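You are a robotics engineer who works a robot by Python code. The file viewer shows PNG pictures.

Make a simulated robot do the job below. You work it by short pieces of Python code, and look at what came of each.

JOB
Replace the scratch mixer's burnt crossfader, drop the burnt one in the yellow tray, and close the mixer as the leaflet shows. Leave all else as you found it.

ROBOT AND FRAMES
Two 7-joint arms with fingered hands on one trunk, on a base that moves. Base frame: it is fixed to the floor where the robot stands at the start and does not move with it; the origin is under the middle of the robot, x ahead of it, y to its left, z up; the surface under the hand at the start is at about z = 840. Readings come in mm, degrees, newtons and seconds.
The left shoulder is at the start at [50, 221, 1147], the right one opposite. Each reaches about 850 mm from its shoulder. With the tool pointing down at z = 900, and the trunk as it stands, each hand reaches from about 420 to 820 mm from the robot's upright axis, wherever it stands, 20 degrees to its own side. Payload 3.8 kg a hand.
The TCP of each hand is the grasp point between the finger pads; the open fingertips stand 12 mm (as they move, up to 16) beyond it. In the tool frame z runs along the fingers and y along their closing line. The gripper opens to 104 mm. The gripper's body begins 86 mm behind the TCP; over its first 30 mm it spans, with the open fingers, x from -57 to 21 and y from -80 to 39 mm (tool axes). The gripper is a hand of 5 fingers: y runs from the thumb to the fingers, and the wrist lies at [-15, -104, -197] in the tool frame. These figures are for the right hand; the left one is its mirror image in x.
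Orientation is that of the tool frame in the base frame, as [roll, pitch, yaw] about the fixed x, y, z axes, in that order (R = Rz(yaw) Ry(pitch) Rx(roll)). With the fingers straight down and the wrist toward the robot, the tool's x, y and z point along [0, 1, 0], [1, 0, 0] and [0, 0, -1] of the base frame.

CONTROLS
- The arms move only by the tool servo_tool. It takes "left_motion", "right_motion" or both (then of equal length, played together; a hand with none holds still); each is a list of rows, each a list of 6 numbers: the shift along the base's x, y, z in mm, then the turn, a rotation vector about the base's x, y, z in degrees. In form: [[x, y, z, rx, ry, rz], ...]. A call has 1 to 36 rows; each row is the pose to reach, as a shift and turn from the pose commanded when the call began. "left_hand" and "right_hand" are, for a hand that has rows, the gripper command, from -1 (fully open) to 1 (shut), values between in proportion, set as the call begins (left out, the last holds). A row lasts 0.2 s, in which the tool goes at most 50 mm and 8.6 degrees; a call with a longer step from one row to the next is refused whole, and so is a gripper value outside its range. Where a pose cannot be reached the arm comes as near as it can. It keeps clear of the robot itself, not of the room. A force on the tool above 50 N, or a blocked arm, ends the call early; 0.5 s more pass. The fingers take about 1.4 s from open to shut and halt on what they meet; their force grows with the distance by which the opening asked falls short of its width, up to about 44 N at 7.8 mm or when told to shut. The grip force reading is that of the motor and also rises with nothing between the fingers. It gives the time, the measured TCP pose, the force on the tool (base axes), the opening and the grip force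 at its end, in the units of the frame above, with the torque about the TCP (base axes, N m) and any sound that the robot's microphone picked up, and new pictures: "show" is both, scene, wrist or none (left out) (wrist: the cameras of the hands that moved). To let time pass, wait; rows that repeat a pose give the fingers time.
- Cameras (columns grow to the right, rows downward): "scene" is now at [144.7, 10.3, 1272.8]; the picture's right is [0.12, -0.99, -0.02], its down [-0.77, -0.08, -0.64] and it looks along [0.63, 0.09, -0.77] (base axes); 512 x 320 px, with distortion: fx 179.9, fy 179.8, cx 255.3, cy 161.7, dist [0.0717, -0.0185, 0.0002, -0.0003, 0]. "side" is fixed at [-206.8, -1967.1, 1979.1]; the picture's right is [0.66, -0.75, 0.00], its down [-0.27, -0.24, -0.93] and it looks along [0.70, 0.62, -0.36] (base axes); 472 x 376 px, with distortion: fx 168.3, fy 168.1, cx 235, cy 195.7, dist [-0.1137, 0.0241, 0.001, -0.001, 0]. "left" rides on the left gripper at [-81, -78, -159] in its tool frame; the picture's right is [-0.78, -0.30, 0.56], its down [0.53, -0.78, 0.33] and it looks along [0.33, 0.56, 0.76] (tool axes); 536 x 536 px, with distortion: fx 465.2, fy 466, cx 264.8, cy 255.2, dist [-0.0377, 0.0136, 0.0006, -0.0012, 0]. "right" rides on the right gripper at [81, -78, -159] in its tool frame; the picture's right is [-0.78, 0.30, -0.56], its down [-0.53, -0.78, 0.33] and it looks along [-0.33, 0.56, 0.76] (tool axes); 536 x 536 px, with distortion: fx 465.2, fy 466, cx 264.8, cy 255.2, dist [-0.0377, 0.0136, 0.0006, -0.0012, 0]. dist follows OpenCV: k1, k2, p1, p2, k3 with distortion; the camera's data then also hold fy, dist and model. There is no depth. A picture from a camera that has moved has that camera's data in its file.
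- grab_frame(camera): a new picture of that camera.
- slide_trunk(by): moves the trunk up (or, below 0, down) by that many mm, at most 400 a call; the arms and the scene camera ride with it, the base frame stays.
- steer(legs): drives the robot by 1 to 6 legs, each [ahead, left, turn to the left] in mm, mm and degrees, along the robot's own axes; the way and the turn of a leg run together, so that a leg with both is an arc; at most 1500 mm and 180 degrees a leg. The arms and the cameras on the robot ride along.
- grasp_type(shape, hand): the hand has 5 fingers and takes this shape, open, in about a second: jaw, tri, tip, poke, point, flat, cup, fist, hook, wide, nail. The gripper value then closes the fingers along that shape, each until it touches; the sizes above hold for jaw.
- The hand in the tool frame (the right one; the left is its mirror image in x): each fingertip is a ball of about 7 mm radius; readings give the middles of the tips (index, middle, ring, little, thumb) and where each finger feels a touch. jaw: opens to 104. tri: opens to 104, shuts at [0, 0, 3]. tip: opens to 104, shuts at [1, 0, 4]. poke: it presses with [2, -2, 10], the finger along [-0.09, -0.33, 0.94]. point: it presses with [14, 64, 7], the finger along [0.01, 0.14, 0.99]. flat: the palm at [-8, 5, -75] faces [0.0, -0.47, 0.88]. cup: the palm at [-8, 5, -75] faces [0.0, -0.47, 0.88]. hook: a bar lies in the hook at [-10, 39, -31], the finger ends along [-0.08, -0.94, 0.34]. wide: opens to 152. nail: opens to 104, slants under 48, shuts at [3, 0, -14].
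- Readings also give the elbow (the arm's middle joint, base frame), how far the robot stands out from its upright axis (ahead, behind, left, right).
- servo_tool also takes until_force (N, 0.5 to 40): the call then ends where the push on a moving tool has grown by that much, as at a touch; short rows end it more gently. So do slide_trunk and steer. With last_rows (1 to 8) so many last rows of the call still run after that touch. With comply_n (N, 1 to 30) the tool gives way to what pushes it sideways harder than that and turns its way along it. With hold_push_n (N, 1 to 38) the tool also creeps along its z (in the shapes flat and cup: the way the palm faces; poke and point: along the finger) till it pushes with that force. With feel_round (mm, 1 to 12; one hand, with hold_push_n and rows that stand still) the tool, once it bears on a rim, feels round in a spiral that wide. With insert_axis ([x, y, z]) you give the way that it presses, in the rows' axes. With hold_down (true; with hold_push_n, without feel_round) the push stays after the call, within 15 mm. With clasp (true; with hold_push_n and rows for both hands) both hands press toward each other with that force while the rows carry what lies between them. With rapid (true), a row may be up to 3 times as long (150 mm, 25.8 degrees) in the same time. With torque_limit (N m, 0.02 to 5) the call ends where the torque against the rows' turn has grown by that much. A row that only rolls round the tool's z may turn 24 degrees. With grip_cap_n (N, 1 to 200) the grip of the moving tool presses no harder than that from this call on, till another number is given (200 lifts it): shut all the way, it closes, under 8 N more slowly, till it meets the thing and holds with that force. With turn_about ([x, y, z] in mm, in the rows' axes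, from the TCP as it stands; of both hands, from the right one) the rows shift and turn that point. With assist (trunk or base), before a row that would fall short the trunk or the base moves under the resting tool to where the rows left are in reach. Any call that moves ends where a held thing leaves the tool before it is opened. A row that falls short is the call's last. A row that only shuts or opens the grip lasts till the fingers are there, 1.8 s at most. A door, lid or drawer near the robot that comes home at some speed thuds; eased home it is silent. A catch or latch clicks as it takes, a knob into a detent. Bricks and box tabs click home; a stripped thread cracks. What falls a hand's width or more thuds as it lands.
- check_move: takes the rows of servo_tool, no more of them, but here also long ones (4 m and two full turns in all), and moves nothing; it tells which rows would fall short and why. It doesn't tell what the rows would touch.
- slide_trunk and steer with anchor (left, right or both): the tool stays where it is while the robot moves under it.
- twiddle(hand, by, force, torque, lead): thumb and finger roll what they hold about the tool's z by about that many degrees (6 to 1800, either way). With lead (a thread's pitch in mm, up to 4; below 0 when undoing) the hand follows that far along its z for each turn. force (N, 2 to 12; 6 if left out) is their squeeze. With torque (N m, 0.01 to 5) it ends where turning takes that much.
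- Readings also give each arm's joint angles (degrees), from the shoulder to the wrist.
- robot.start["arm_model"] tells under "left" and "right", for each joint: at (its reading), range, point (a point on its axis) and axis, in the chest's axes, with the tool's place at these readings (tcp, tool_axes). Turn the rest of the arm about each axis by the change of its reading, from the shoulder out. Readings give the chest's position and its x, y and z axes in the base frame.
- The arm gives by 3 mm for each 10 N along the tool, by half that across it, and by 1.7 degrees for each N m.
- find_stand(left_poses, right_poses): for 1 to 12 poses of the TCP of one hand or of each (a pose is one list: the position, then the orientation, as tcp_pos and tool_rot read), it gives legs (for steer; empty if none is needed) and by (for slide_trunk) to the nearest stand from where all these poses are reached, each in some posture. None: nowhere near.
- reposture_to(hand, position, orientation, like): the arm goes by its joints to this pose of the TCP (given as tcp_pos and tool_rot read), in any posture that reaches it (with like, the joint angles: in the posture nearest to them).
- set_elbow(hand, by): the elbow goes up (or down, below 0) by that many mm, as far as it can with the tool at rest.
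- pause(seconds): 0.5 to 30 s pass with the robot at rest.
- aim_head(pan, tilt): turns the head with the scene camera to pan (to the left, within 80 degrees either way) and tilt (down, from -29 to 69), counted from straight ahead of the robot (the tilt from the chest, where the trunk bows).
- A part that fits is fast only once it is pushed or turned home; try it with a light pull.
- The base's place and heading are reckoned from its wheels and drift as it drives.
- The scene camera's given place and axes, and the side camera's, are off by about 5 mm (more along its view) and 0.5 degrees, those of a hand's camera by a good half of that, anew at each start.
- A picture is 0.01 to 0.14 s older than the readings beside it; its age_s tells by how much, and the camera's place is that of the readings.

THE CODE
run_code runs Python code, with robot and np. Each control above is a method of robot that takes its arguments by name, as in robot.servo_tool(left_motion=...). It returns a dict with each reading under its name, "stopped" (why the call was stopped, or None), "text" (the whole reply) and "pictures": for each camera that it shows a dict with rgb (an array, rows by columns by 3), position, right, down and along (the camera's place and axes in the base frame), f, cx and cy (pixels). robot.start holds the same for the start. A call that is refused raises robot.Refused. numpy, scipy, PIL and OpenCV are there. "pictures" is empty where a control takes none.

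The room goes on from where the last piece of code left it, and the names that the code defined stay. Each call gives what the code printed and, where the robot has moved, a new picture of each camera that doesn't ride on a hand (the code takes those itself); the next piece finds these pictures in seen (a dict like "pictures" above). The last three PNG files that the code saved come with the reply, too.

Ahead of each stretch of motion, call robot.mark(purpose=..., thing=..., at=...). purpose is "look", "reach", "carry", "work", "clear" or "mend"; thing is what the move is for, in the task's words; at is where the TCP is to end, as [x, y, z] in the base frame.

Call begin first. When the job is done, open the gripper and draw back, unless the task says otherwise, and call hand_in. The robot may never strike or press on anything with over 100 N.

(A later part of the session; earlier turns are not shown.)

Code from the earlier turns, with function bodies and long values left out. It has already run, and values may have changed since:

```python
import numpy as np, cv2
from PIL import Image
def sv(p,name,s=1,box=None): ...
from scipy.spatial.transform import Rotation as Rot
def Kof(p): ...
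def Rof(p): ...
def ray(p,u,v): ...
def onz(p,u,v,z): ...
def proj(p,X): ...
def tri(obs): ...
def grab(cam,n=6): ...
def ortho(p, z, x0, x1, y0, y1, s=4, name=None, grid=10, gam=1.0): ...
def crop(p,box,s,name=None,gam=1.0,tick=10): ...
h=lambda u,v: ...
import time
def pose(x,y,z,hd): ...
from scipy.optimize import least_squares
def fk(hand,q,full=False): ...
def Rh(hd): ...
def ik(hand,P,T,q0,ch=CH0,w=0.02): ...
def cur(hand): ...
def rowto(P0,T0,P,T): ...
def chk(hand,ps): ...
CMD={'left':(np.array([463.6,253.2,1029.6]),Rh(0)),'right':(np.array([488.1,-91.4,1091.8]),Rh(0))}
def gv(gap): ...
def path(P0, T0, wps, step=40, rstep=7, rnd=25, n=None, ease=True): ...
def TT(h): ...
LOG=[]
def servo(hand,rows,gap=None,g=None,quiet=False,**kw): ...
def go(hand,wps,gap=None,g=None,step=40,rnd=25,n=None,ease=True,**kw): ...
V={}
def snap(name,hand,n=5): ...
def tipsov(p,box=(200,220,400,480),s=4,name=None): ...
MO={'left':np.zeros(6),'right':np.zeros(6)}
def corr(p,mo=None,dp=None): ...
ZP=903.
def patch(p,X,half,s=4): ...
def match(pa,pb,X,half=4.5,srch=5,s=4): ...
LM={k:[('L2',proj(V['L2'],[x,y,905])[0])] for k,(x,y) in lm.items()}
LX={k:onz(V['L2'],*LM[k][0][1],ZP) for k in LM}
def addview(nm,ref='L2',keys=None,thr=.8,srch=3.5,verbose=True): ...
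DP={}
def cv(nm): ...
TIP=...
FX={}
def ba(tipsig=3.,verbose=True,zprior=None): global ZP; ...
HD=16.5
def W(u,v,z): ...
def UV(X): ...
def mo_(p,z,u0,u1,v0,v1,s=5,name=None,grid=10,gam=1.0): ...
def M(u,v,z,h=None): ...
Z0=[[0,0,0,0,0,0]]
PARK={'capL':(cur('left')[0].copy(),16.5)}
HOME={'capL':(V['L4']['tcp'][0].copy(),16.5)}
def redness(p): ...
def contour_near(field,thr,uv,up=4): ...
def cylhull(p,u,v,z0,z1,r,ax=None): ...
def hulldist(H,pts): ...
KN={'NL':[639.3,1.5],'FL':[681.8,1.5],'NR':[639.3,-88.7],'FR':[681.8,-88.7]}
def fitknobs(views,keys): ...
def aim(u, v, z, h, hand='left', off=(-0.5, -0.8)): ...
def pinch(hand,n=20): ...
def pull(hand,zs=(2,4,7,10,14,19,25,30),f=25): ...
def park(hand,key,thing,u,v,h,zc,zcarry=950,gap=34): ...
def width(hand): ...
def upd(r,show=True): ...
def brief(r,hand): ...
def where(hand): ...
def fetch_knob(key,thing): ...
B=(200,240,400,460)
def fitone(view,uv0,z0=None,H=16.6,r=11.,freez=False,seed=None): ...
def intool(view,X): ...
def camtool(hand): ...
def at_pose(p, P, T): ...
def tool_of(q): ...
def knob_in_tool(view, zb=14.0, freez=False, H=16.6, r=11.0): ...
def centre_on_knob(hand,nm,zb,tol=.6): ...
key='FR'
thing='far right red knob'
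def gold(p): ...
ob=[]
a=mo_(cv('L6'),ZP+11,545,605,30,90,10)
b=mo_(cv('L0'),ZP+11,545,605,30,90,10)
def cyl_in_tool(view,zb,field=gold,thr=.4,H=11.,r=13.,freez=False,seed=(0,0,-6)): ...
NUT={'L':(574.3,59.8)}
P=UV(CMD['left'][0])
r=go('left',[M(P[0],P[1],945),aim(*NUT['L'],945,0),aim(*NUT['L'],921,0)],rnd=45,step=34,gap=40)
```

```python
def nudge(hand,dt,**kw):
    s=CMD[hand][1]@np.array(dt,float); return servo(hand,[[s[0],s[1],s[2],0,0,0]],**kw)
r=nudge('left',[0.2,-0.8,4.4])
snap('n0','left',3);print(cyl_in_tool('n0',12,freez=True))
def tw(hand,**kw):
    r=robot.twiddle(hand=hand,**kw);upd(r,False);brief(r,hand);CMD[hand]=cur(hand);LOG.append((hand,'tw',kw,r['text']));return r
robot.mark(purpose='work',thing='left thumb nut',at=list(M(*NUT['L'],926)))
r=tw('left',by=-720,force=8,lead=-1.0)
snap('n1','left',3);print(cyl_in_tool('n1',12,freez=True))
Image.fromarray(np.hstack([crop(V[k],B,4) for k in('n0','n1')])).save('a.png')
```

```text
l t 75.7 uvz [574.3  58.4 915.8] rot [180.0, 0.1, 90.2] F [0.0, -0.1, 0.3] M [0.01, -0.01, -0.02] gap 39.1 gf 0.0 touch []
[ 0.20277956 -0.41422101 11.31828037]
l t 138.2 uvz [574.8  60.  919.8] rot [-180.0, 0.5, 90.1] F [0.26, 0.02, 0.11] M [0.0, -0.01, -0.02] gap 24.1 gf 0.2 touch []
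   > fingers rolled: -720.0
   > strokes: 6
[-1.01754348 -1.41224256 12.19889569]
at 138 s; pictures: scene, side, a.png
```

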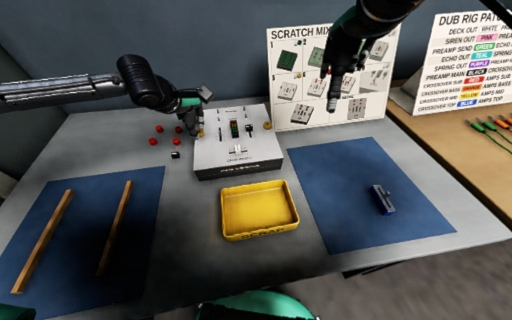

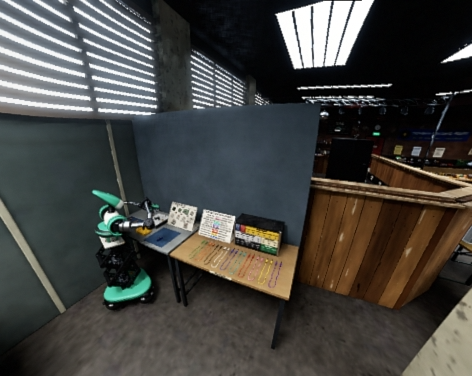

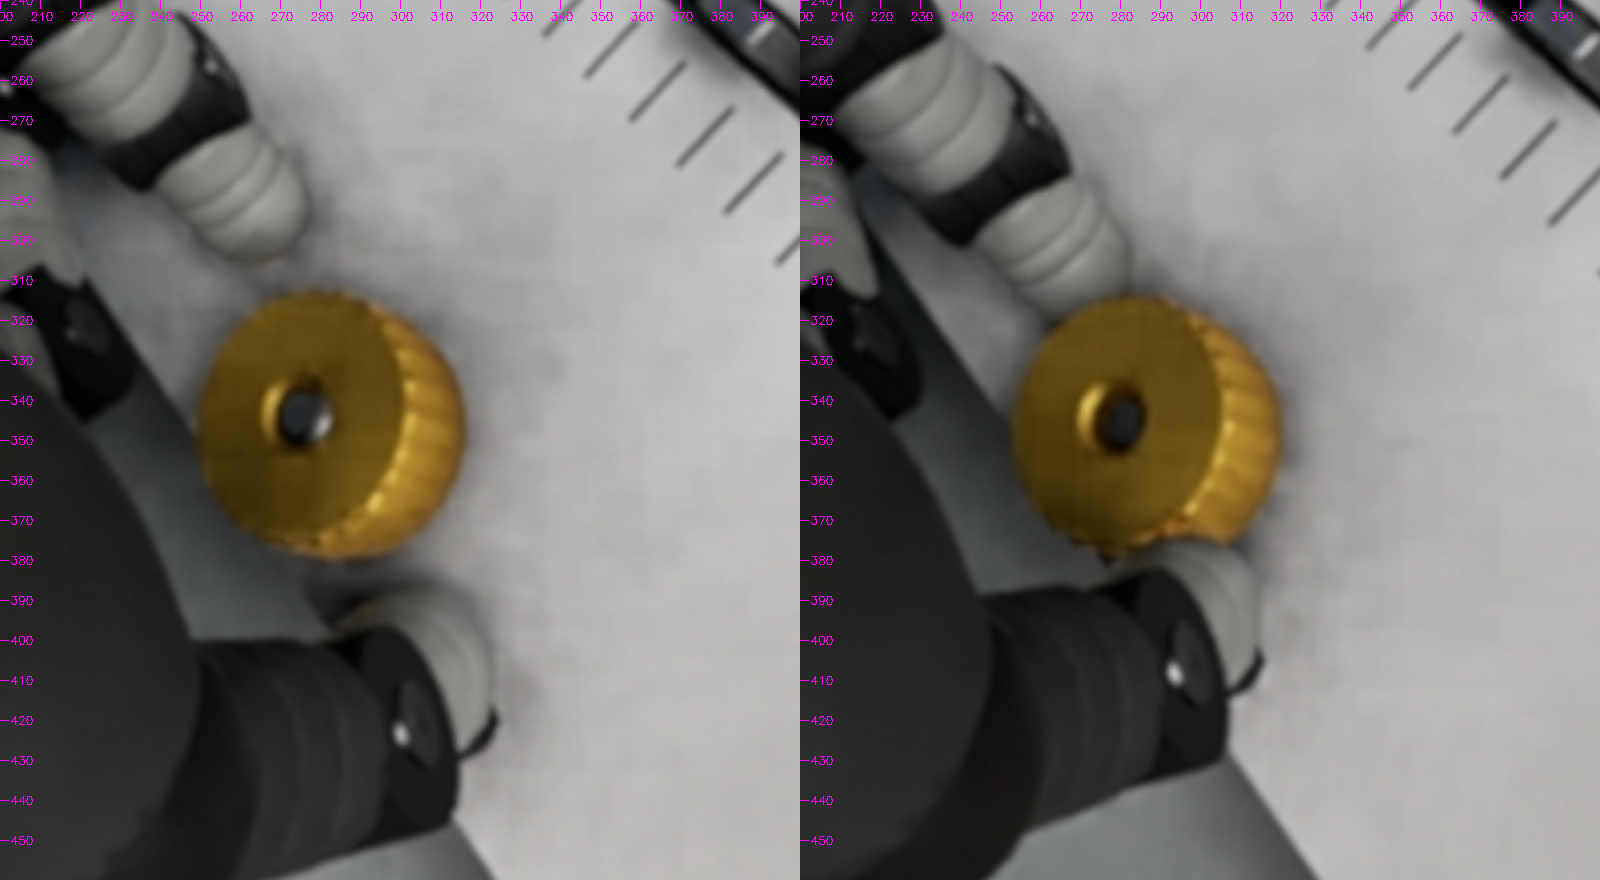

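```python
def pnp(nm,keys=None,srch=3.5,verbose=False,thr=.8):
    # fix this view's own pose from the plate marks; the map stays
    for it in range(2):
        addview(nm,keys=keys,verbose=False,srch=srch,thr=thr)
        ob=[(LX[k],uv) for k in LM for v,uv in LM[k] if v==nm]
        if len(ob)<3: print('few marks',nm,len(ob));return None
        X=np.array([o[0] for o in ob]);uv=np.array([o[1] for o in ob]);sd=np.array([.9,.9,.9,.1,.1,.1])
        s=least_squares(lambda d:np.r_[((proj(corr(V[nm],dp=d),X)-uv)/.3).ravel(),d/sd],DP.get(nm,np.zeros(6)),loss='soft_l1',f_scale=2.)
        DP[nm]=s.x
    P,T=tool_of(cv(nm))
    if verbose: print(nm,len(ob),'marks; tcp by vision',UV(P).round(2),'rms',np.sqrt(np.mean(s.fun**2)).round(2))
    return P,T
def nutpos(nm,uv,z0,H=11.):
    p=cv(nm);c=contour_near(gold(p),.4,proj(p,W(uv[0]+7,uv[1]-3,z0+H))[0])
    f=lambda x:hulldist(cylhull(p,x[0],x[1],x[2],x[2]+H,13.),c)
    s=least_squares(f,[*uv,z0],loss='soft_l1',f_scale=.5,diff_step=1e-5);s=least_squares(f,s.x,loss='cauchy',f_scale=.3,diff_step=1e-5)
    g=lambda x:f([uv[0],uv[1],x[0]]);t=least_squares(g,[z0],loss='cauchy',f_scale=.5,diff_step=1e-5)
    return s.x.round(2),t.x.round(2)
for k in('pre_nutL','n0','n1'):
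    pnp(k,verbose=True);print(nutpos(k,(574.0,59.6),ZP))
print(LOG[-1][3])
```

```text
pre_nutL 12 marks; tcp by vision [575.35  59.52 920.42] rms 0.53
(array([573.85,  59.63, 904.33]), array([904.13]))
n0 12 marks; tcp by vision [574.16  59.18 915.85] rms 0.43
(array([573.82,  59.49, 904.51]), array([904.21]))
n1 12 marks; tcp by vision [575.15  59.83 919.2 ] rms 0.51
(array([573.59,  59.23, 906.85]), array([906.09]))
clock: 138.2
left_tcp_pos: [534.1, 220.8, 919.8]
left_tool_rot: [-180.0, 0.5, 90.1]
left_wrist_force: [-0.4, -0.6, 0.9]
left_mean force: [0.26, 0.02, 0.11]
left_ft_torque: [0.0, -0.01, -0.02]
left_finger_gap: 24.1
left_finger_force: 0.2
left_shape: tip
left_fingertips: [[0.3, 19.9, 4.7], [8.6, -3.7, -51.4], [24.3, -6.4, -58.0], [37.5, -7.1, -64.1], [1.3, -20.6, 2.8]]
left_joint angles: [102.0, 64.3, -100.3, 115.5, 57.0, -61.7, 61.3]
left_elbow: [204.2, 471.7, 1156.2]
right_tcp_pos: [488.7, -91.7, 1092.4]
right_tool_rot: [180.0, 0.1, 90.0]
right_wrist_force: [0.2, 0.1, -0.3]
right_mean force: [-0.08, -0.03, 0.04]
right_ft_torque: [0.03, 0.05, -0.01]
right_finger_gap: 103.6
right_finger_force: 0.1
right_shape: tip
right_fingertips: [[1.1, 57.6, 1.7], [-8.4, -4.1, -47.1], [-25.3, -7.0, -55.3], [-36.0, -7.8, -62.2], [0.4, -59.8, 1.6]]
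right_joint angles: [91.7, 39.0, -58.9, 116.0, -119.2, 103.9, -115.8]
right_elbow: [290.6, -385.5, 1140.0]
trunk travel left (down, up): [-228.0, 228.0]
robot x, y, heading: [-2.0, -4.0, -0.0]
stands out: [579.0, 316.0, 542.0, 457.0]
chest position: [10.4, 0.1, 1155.5]
chest axes: [[0.9905, 0.0, -0.1375], [0.0, 1.0, 0.0], [0.1375, 0.0, 0.9905]]
head pan, tilt: [6.9, 42.5]
fingers rolled: -720.0
strokes: 6
at 138 s; pictures: none, as the robot has not moved
```

```python
r=nudge('left',[-0.4,-1.0,3.0])
snap('n2','left',3);print(cyl_in_tool('n2',10,freez=True))
r=tw('left',by=-1440,force=7,lead=-1.0)
snap('n3','left',3);print(cyl_in_tool('n3',10,freez=True));pnp('n3',verbose=True);print(nutpos('n3',(573.9,59.6),ZP+5))
Image.fromarray(np.hstack([crop(V[k],B,4) for k in('n2','n3')])).save('a.png')
```

```text
l t 138.9 uvz [575.1  59.5 917.3] rot [-180.0, 0.5, 90.2] F [0.3, 0.1, 0.6] M [0.01, -0.02, 0.04] gap 24.1 gf 0.0 touch []
[-0.96340825 -0.39834961  9.26295424]
l t 201.9 uvz [573.5  58.7 925.3] rot [-180.0, 0.8, -159.6] F [-0.3, -0.2, -1.0] M [-0.01, 0.0, 0.03] gap 21.2 gf 6.7 touch [[-0.4, 13.0, 4.5], [0.5, -12.2, 3.3]]
   > fingers rolled: -830.0
   > strokes: 6
   > stopped: it has come off its thread and is still held
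[-0.1156859   0.61841962 12.83319106]
n3 3 marks; tcp by vision [572.7   59.6  924.84] rms 0.5
(array([573.1 ,  60.06, 912.28]), array([913.55]))
at 202 s; pictures: scene, side, a.png
```

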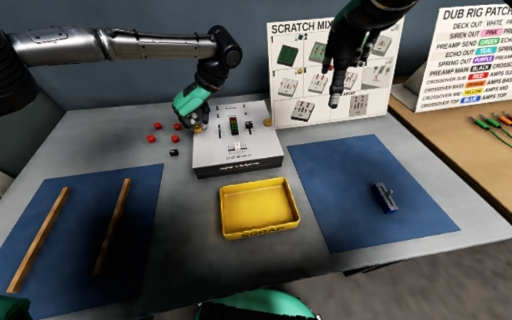

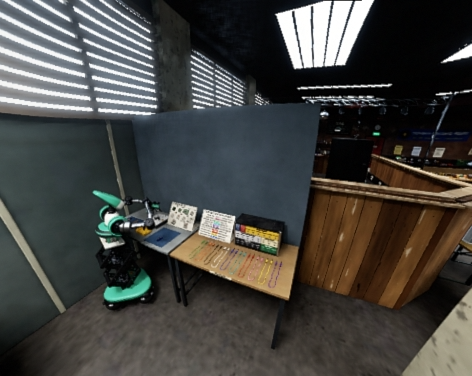

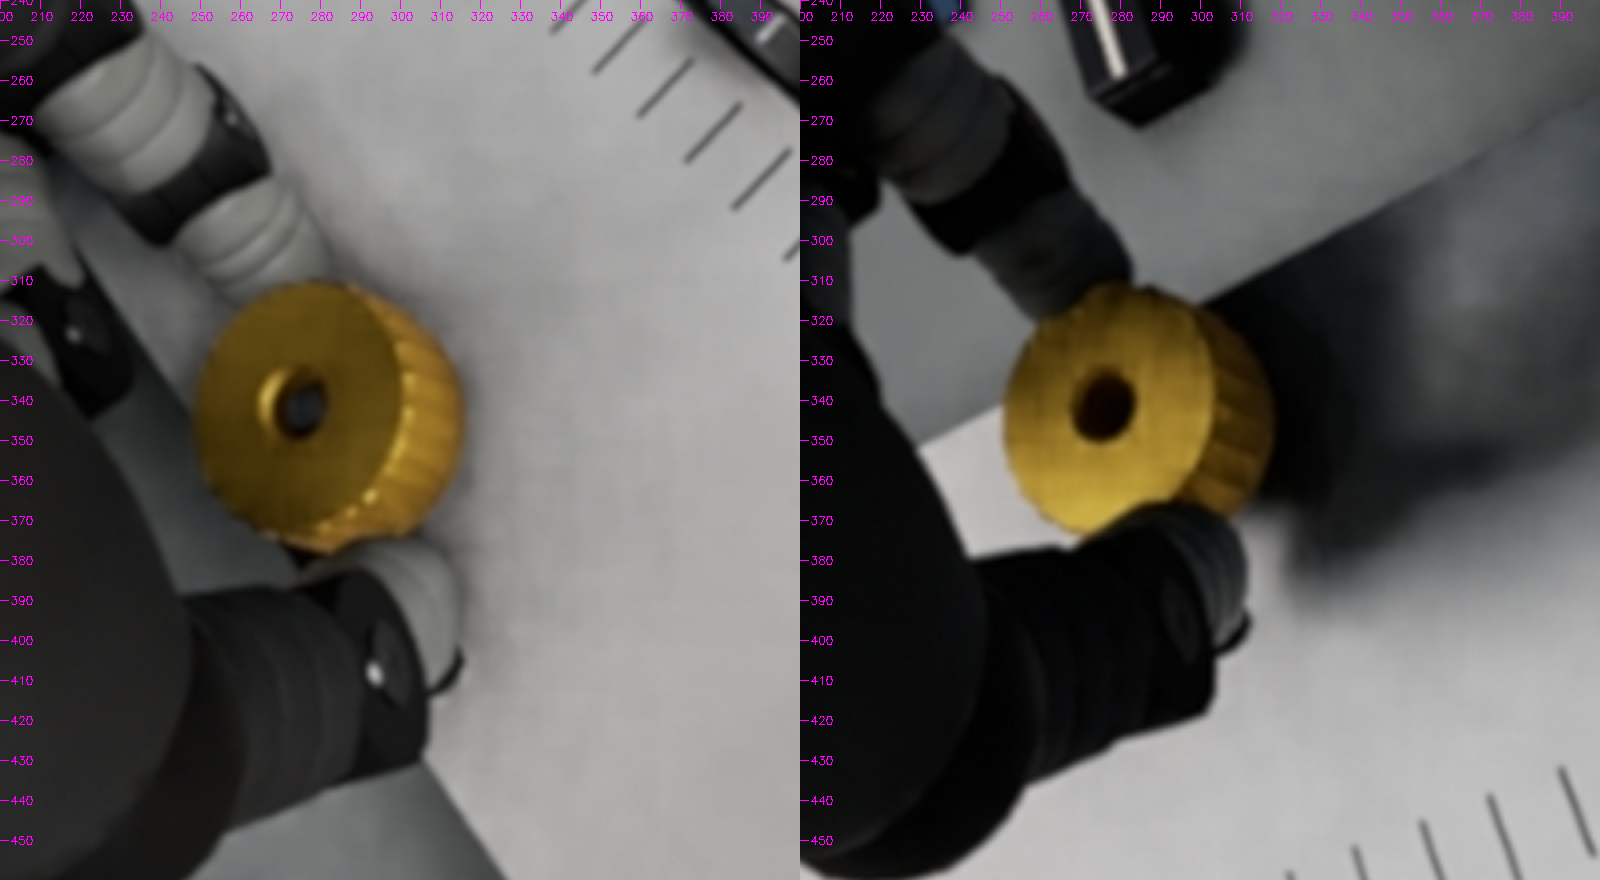

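```python
robot.mark(purpose='carry',thing='left thumb nut',at=list(M(497,145,853)))
P=UV(CMD['left'][0])
r=go('left',[M(P[0],P[1],940)],step=8); assert not r['stopped']
snap('n4','left',3);print(cyl_in_tool('n4',12,freez=True))
r=go('left',[M(530,110,945,50),M(497,145,925,10),M(497,145,859,0)],rnd=30,step=30); assert not r['stopped']
snap('n5','left',3);print(cyl_in_tool('n5',12,freez=True))
Image.fromarray(np.hstack([crop(V[k],B,4) for k in('n4','n5')])).save('a.png')
```

```text
l t 203.1 uvz [573.8  59.  940.1] rot [-180.0, 0.9, -159.6] F [0.0, -1.2, -0.6] M [-0.03, 0.01, -0.02] gap 20.5 gf 15.6 touch [[-1.1, 15.1, 4.1], [-1.0, -11.0, 2.5]]
[ 0.49429016  2.28729086 14.8347172 ]
l t 208.0 uvz [497.5 146.1 858.5] rot [-179.8, 0.2, 90.1] F [-0.1, -1.4, -0.7] M [-0.01, 0.0, 0.0] gap 19.7 gf 16.8 touch [[-0.3, 13.1, 3.8], [-0.1, -11.4, 2.8]]
[-2.48450375 -1.13518441  8.35151458]
at 208 s; pictures: scene, side, a.png
```

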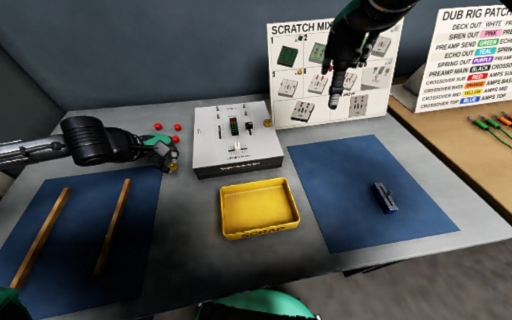

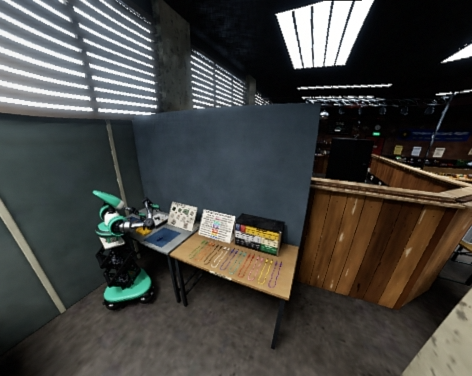

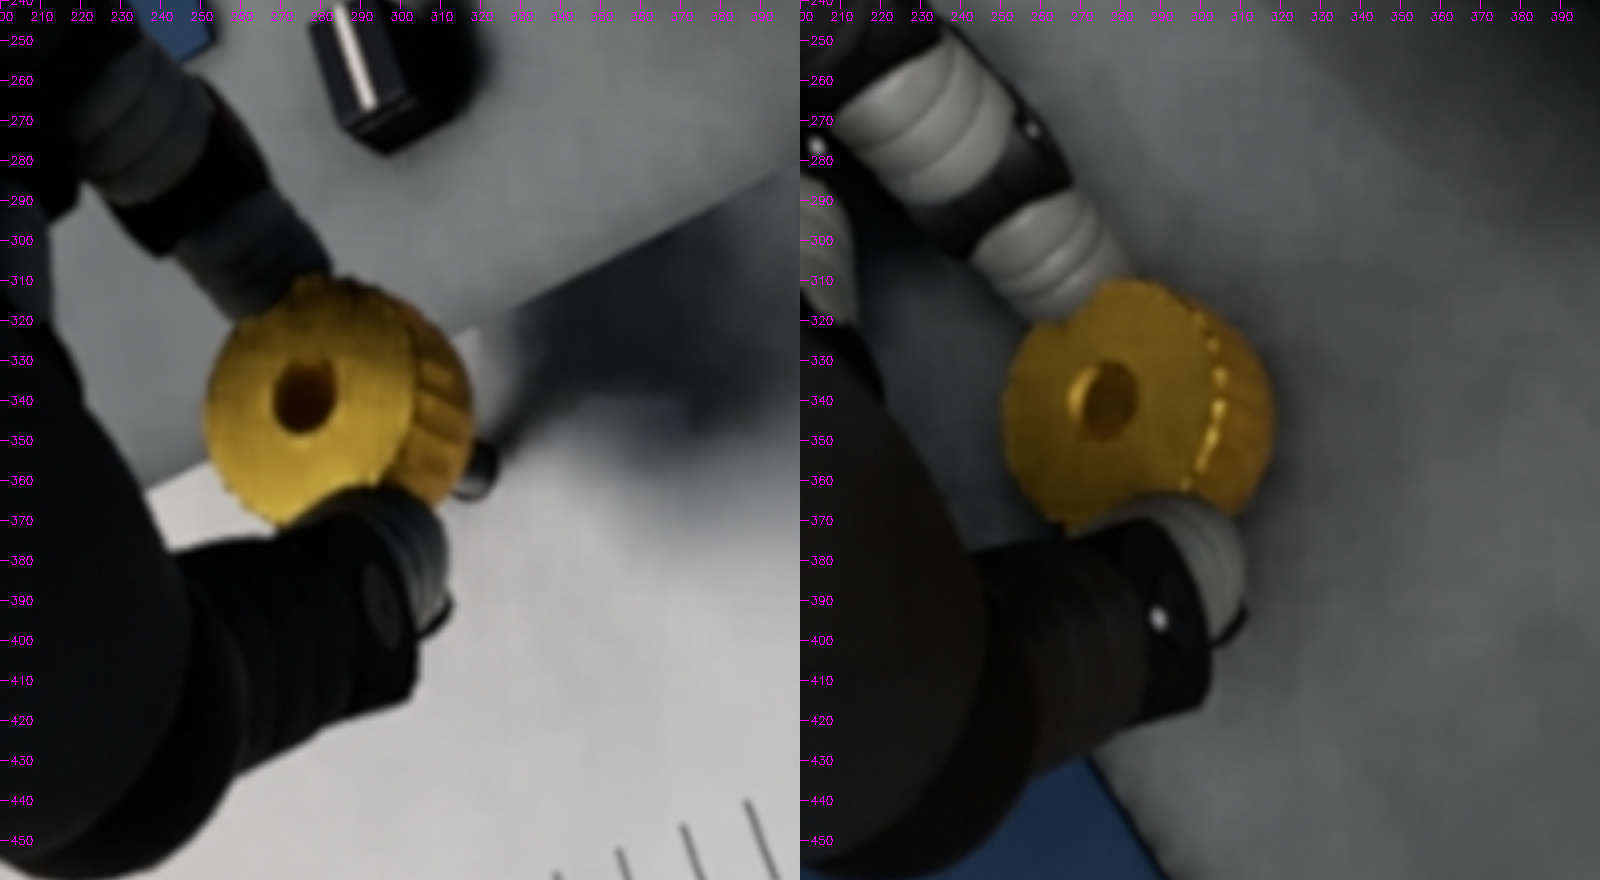

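```python
r=servo('left',[[0,0,-1.0*i,0,0,0] for i in range(1,12)],until_force=1.8)
assert r['stopped']
PARK['nutL']=(cur('left')[0].copy(),0)
robot.mark(purpose='clear',thing='left thumb nut',at=list(M(520,230,940)))
r=servo('left',Z0,gap=42)
snap('park_nutL','left',3);print(cyl_in_tool('park_nutL',12,freez=True))
crop(V['park_nutL'],B,4,'a.png')
```

```text
l t 210.1 uvz [498.2 146.1 852.9] rot [-179.9, 0.3, 90.1] F [-0.3, -0.5, 0.9] M [0.02, 0.01, -0.01] gap 19.7 gf 16.4 touch [[-1.5, 13.4, 3.9], [0.5, -12.2, 2.7]]
   > stopped in row 8 (left hand): the force on the tool changed by as much as was asked; the commanded pose now lies on the row's line, as far along as the tool got
l t 211.8 uvz [498.3 146.1 852.4] rot [-179.8, 0.3, 90.1] F [-0.05, 0.04, 0.46] M [0.0, 0.02, 0.02] gap 42.1 gf 0.0 touch []
[-2.06868413 -1.18776996  8.3681339 ]
at 212 s; pictures: scene, side, a.png
```

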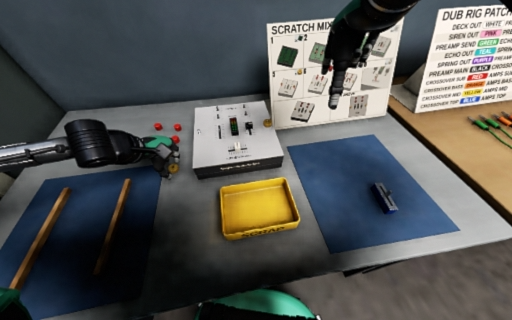

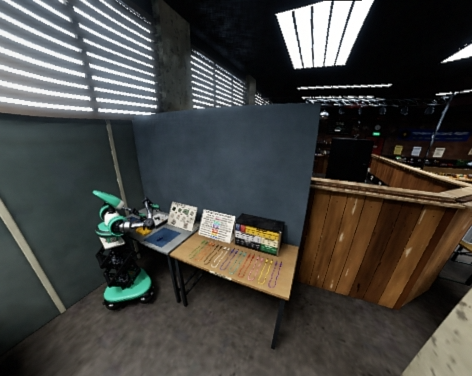

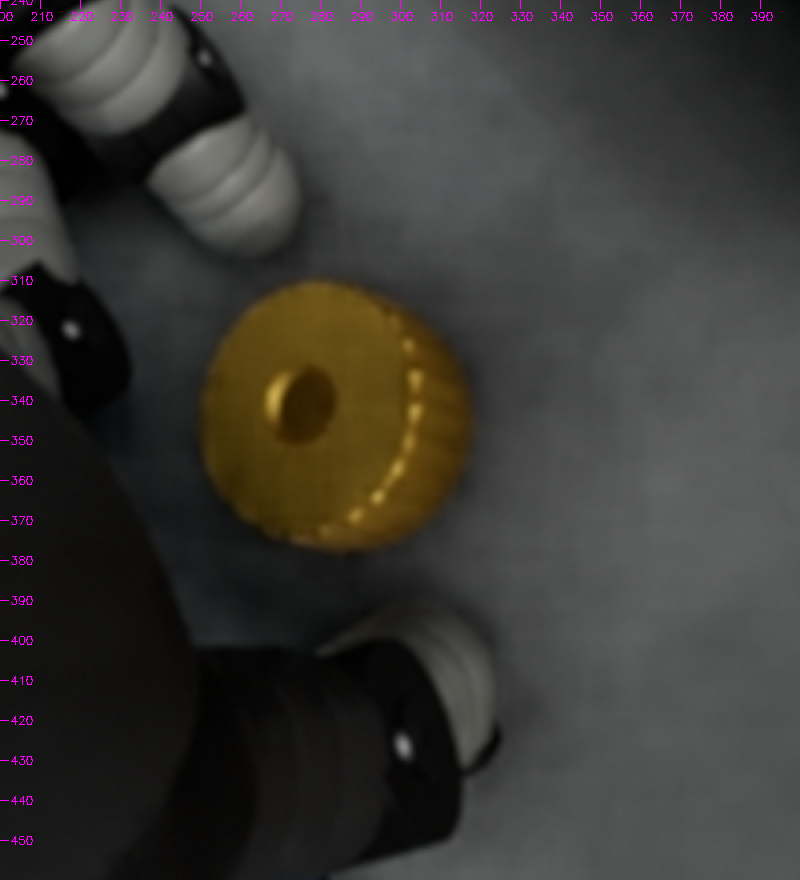

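```python
def go2(wl,wr,gl=None,gr=None,n=None,step=40,rnd=30,**kw):
    mk=lambda h,wps,n:path(*CMD[h],[(p[:3],TT(p[3]) if len(p)>3 else CMD[h][1]) for p in wps],step=step,rnd=rnd,n=n)
    if n is None: n=max(len(mk('left',wl,None)),len(mk('right',wr,None)))
    rows={'left':mk('left',wl,n),'right':mk('right',wr,n)};a={}
    if gl is not None:a['left_hand']=gv(gl)
    if gr is not None:a['right_hand']=gv(gr)
    r=robot.servo_tool(left_motion=rows['left'],right_motion=rows['right'],**a,**kw);upd(r,False);LOG.append(('both',rows,a,kw,r['text']))
    for h in rows:
        P0,T0=CMD[h];CMD[h]=cur(h) if r['stopped'] else (P0+np.array(rows[h][-1][:3]),Rot.from_rotvec(np.radians(rows[h][-1][3:])).as_matrix()@T0)
        brief(r,h)
    return r
P=UV(CMD['left'][0])
robot.mark(purpose='reach',thing='right black fader cap',at=list(M(569,-89.7,918)))
r=go2([M(P[0],P[1],900),M(520,215,950,16.5)],[M(569,-89.7,965,16.5)],gr=34,step=28)
time.sleep(1.0)
snap('Lw','left',3);snap('R2','right');sv(V['R2'],'a.png',2);sv(V['Lw'],'b.png',2)
S=grab('scene',8);crop(S,(260,15,410,135),8,'c.png')
```

```text
l t 214.5 uvz [520.5 214.4 950.1] rot [179.7, -0.2, 106.3] F [0.7, -0.4, -0.4] M [-0.02, 0.02, 0.03] gap 41.9 gf 0.1 touch []
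r t 214.5 uvz [569.7 -90.1 963.9] rot [180.0, -0.2, 106.2] F [0.2, -0.7, 0.6] M [0.0, 0.02, -0.03] gap 32.8 gf 0.0 touch []
at 215 s; pictures: scene, side, a.png, b.png, c.png
```

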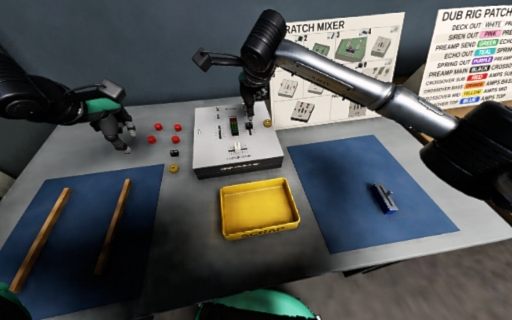

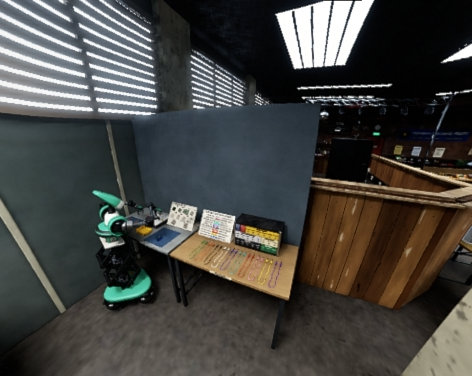

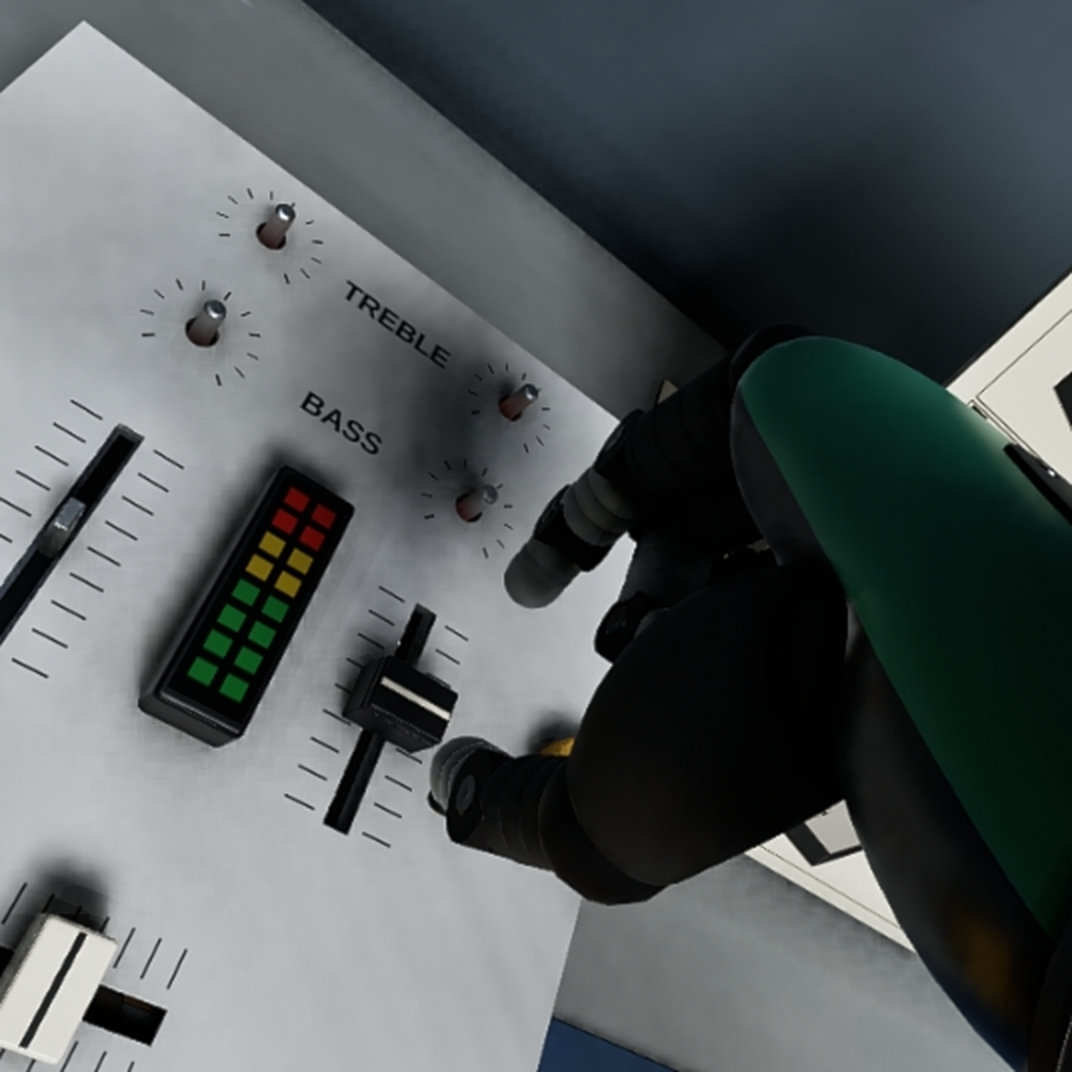

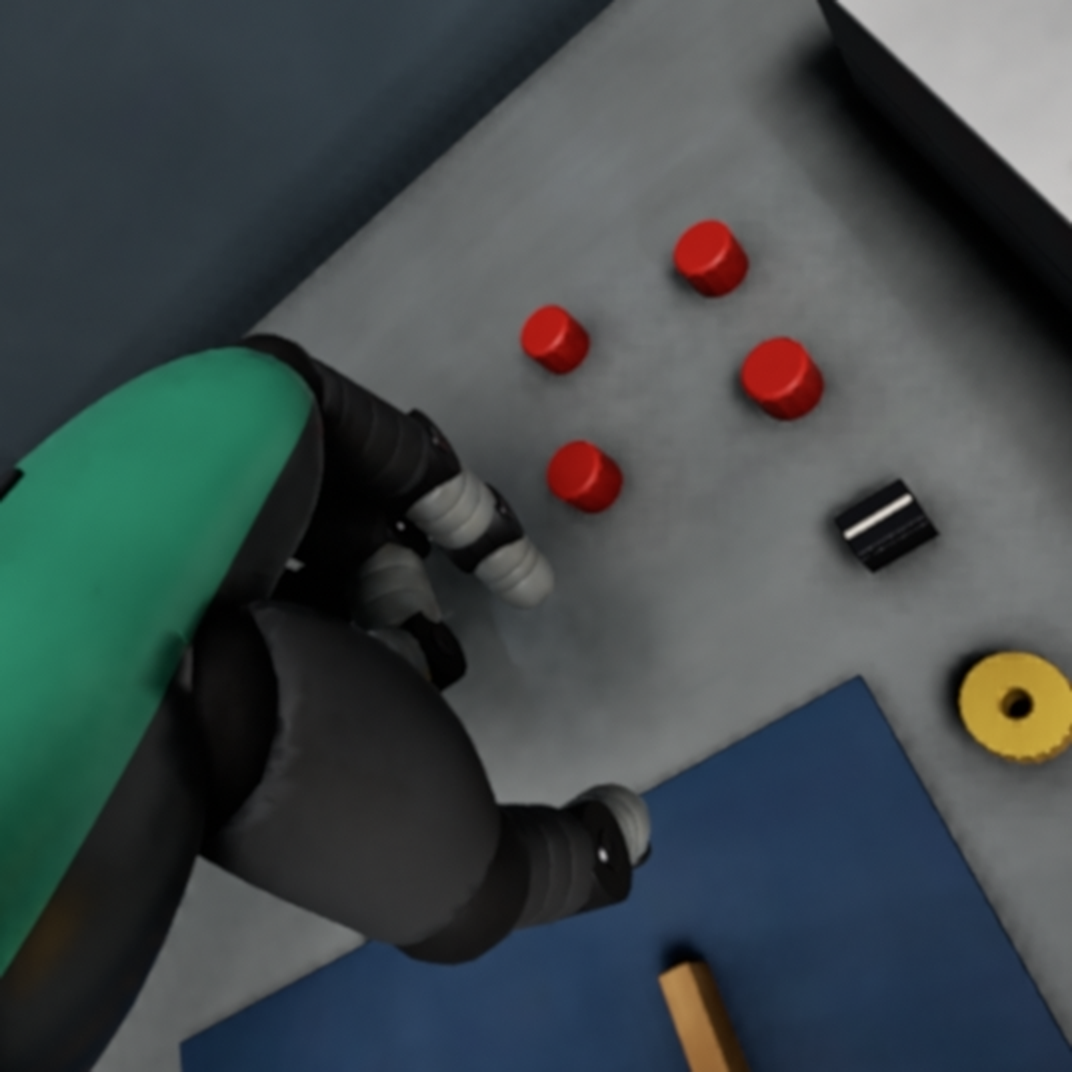

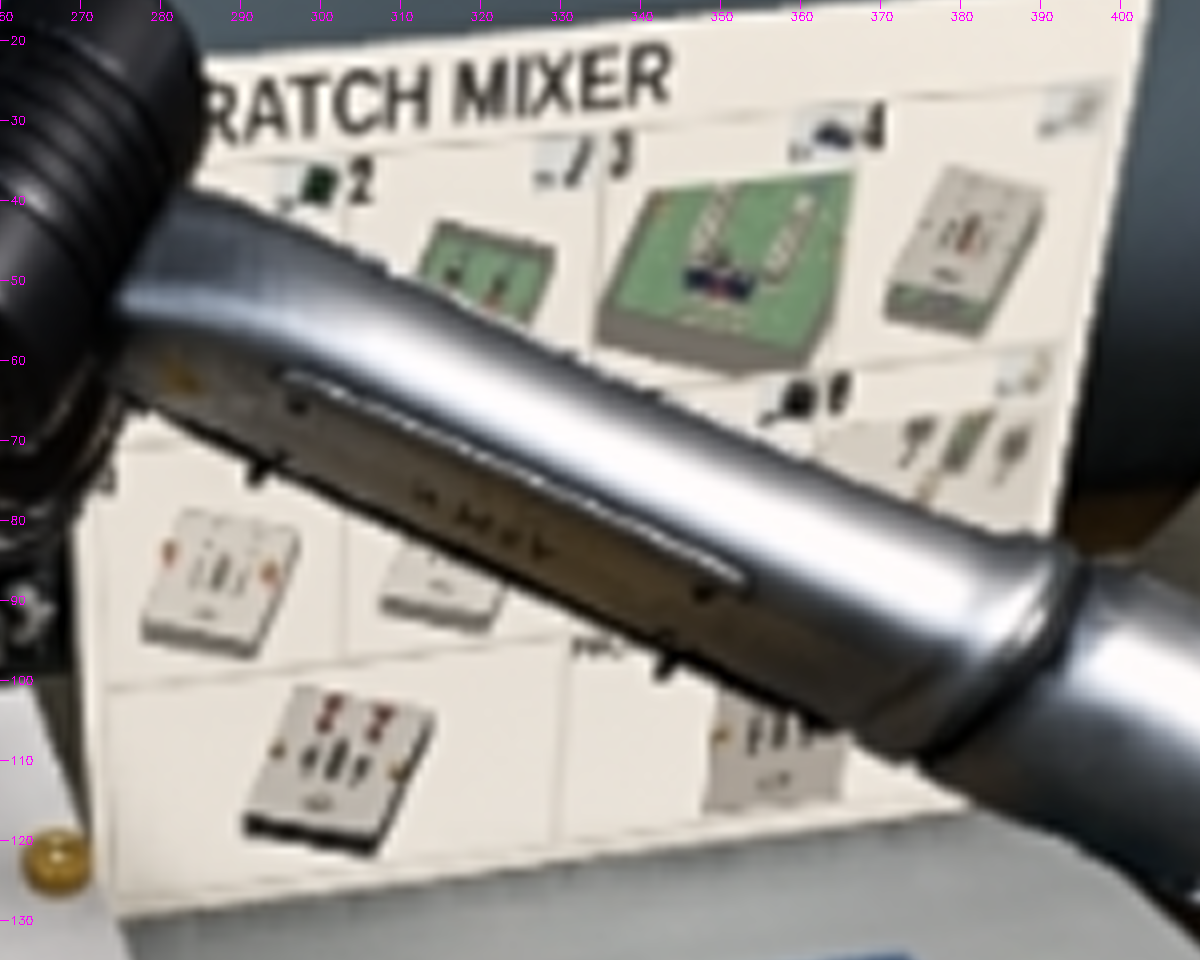

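```python
V['R2']['tips'][0]=[0.3,23.7,3.7];V['R2']['tips'][4]=[0,-24.3,2.9]
TIP.append(('R2',0,(267.5,288.5)));TIP.append(('R2',4,(232.5,386)))
addview('R2',srch=6);addview('R0',srch=6);ba(verbose=False);addview('R2',verbose=False);addview('R0');ba(verbose=False);print(ZP,MO)
print(camtool('right'),camtool('left'),DP['R2'].round(2))
tipsov(cv('R2'),(180,240,340,440),4,'a.png')
a=mo_(cv('R2'),ZP,450,720,-130,80,3.5);b=mo_(cv('R2'),ZP+17.3,450,720,-130,80,3.5,gam=.8)
Image.fromarray(np.hstack([a,b])).save('b.png')
print('capL',UV((FX['capL_l']+FX['capL_r'])/2).round(1))
```

```text
R2 [('T', 0.96, [-3.0, -1.0]), ('EB', 0.91, [-3.2, -0.7]), ('E', 0.92, [-3.3, -0.3]), ('B', 0.93, [-2.2, -0.7]), ('SS', 0.92, [-2.3, -0.4]), ('tkLfl', 0.92, [-1.2, -1.3]), ('tkLfr', 0.94, [-1.2, -1.2]), ('tkRfl', 0.95, [-1.7, 0.6]), ('tkRfr', 0.95, [-1.7, 0.9]), ('tkR3', 0.96, [-0.5, 0.2])]
R0 [('FRc', 0.97, [-1.5, 0.1])]
R0 [('FRc', 0.96, [0.1, 0.1])]
903.6399254537458 {'left': array([-1.50220773, -1.79043861,  2.26771971,  0.18637866,  0.13305403,
       -0.15215091]), 'right': array([-0.55532347,  1.86744724, -5.19916063,  0.26537448, -0.06694828,
        0.07915299])}
(array([  79.83,  -77.72, -160.97]), array([0.12, 0.95, 0.81])) (array([ -80.74,  -79.63, -157.91]), array([0.93, 1.  , 0.68])) [-0.08 -0.08  0.33 -0.    0.02  0.01]
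capL [568.7   0.5 920.7]
at 215 s; pictures: a.png, b.png
```

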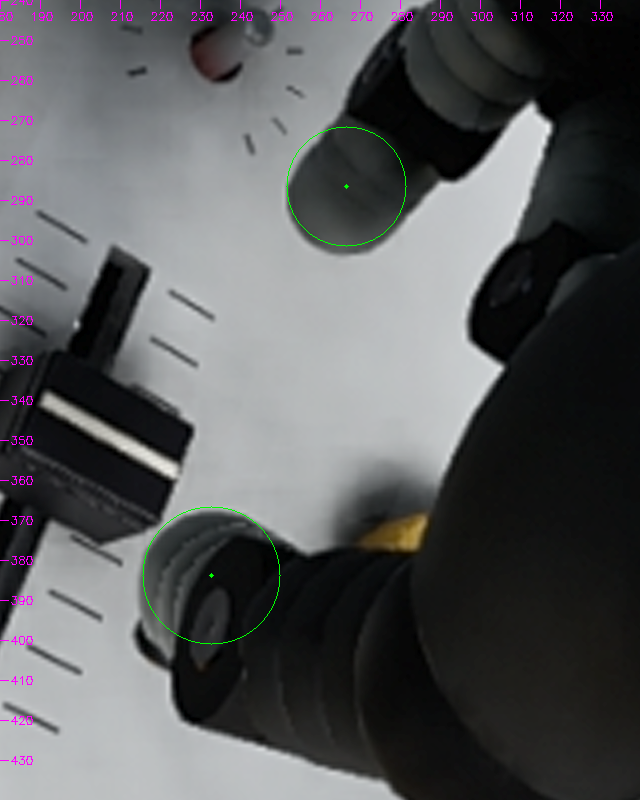

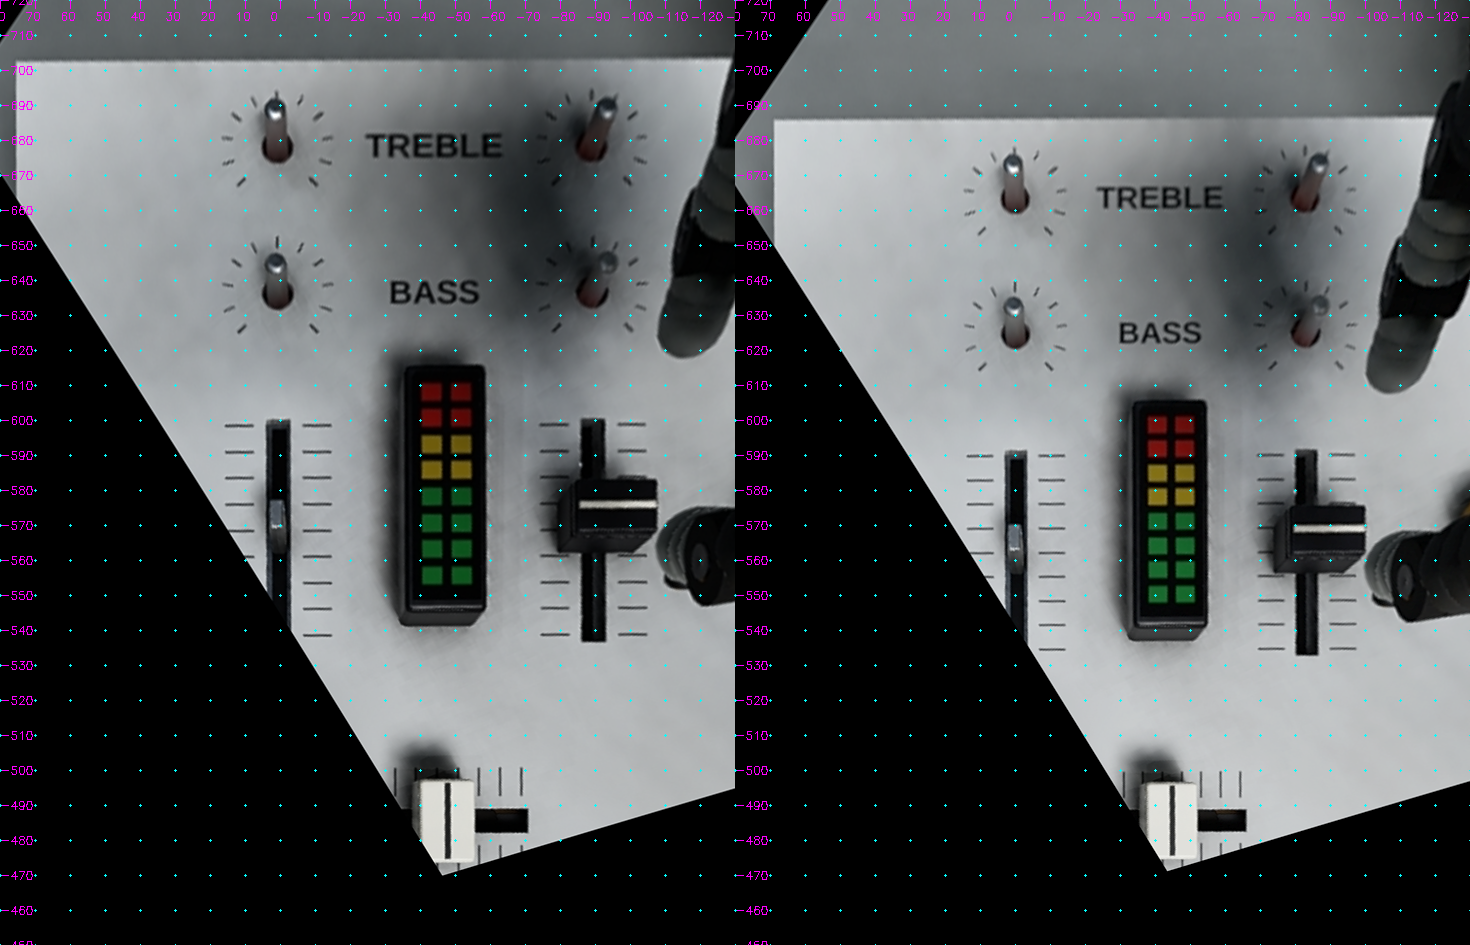

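```python
def addlm(ref,pts):
    for k,(u,v) in pts.items():
        LX[k]=W(u,v,ZP);LM[k]=[(ref,proj(cv(ref),LX[k])[0])]
addlm('R2',{'xR':(496.5,-66),'xsR':(485.7,-70),'tRnl':(541,-78),'tRnr':(541,-101),'tLm':(556,-11),'tRm':(550,-101),
 'aNL':(627,11),'bNL':(627,-9.5),'cNL':(641,15),'dNL':(641,-13),'aFL':(669,11),'bFL':(669,-9.5),'cFL':(683,15),'dFL':(683,-13),
 'aNR':(627,-79),'bNR':(627,-99.5),'aFR':(669,-79),'bFR':(669,-99.5),'FLc':(702.5,75)})
robot.mark(purpose='reach',thing='right black fader cap',at=list(M(569,-89.5,918.5)))
r=go('right',[aim(569,-89.5,918.5,16.7,'right')],step=18); assert not r['stopped']
snap('pre_capR','right',3);pnp('pre_capR',verbose=True)
BR=(136,230,336,450)
a=tipsov(cv('pre_capR'),BR,4)
Image.fromarray(a).save('a.png')
```

```text
r t 215.7 uvz [570.7 -91.5 917.4] rot [179.9, -0.1, 106.7] F [-0.2, -0.1, -0.2] M [0.02, 0.03, 0.01] gap 32.8 gf 0.1 touch []
pre_capR 23 marks; tcp by vision [569.15 -91.4  917.12] rms 0.72
at 216 s; pictures: scene, side, a.png
```

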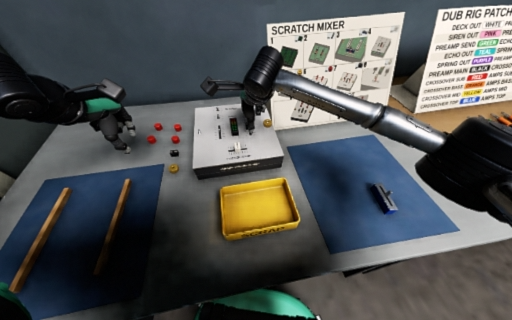

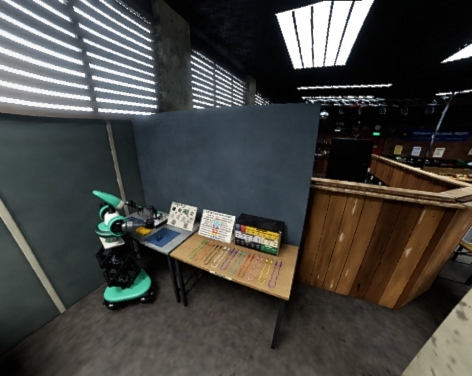

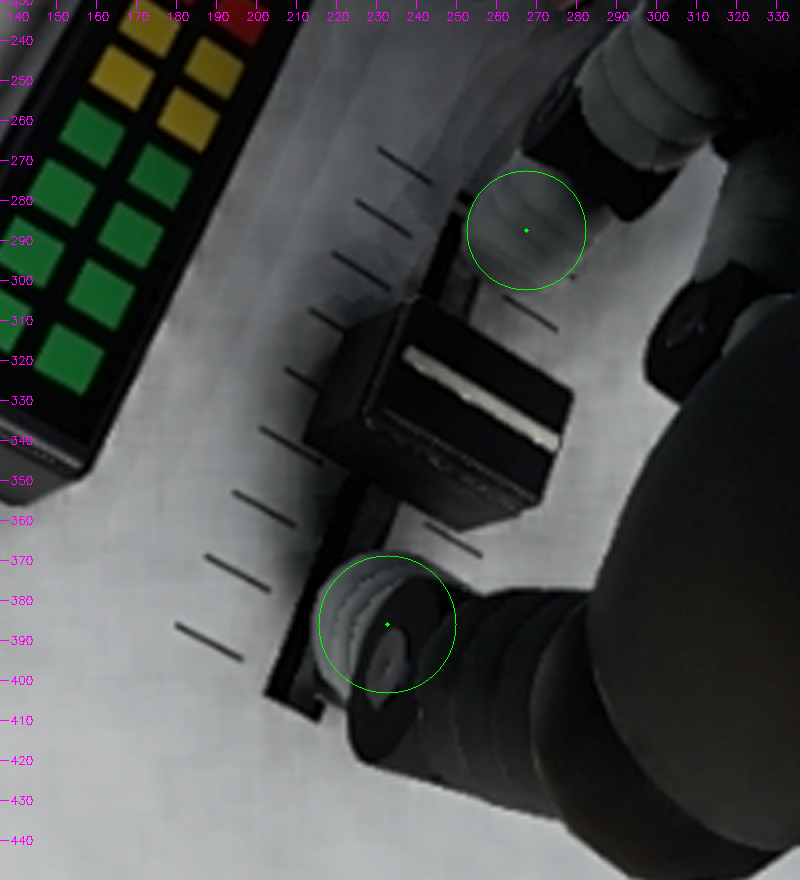

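```python
r=nudge('right',[1.3,0.5,-0.8],quiet=True)
robot.mark(purpose='work',thing='right black fader cap',at=list(M(569,-89.5,948)))
r=pinch('right',16); HOME['capR']=(cur('right')[0].copy(),16.7); snap('on_capR','right',3);pnp('on_capR',verbose=True)
assert 11<width('right')<18
r=pull('right'); snap('off_capR','right',3);pnp('off_capR',verbose=True)
Image.fromarray(np.hstack([crop(V[k],BR,4,gam=.7) for k in('on_capR','off_capR')])).save('a.png')
```

```text
r t 217.8 uvz [571.5 -89.5 917.2] rot [179.9, -0.1, 106.7] F [0.09, -0.02, 0.24] M [-0.02, 0.01, -0.01] gap 9.1 gf 16.1 touch [[1.4, 7.2, 4.3], [0.6, -9.0, 3.3]]
on_capR 24 marks; tcp by vision [569.71 -89.48 917.42] rms 0.58
r t 219.8 uvz [570.1 -89.7 950. ] rot [179.9, -0.2, 106.7] F [-0.4, -0.2, 0.2] M [0.02, 0.01, 0.04] gap 7.4 gf 15.8 touch [[2.5, 7.3, 4.2], [2.1, -8.4, 2.1]]
off_capR 25 marks; tcp by vision [569.09 -89.07 948.29] rms 0.43
at 220 s; pictures: scene, side, a.png
```

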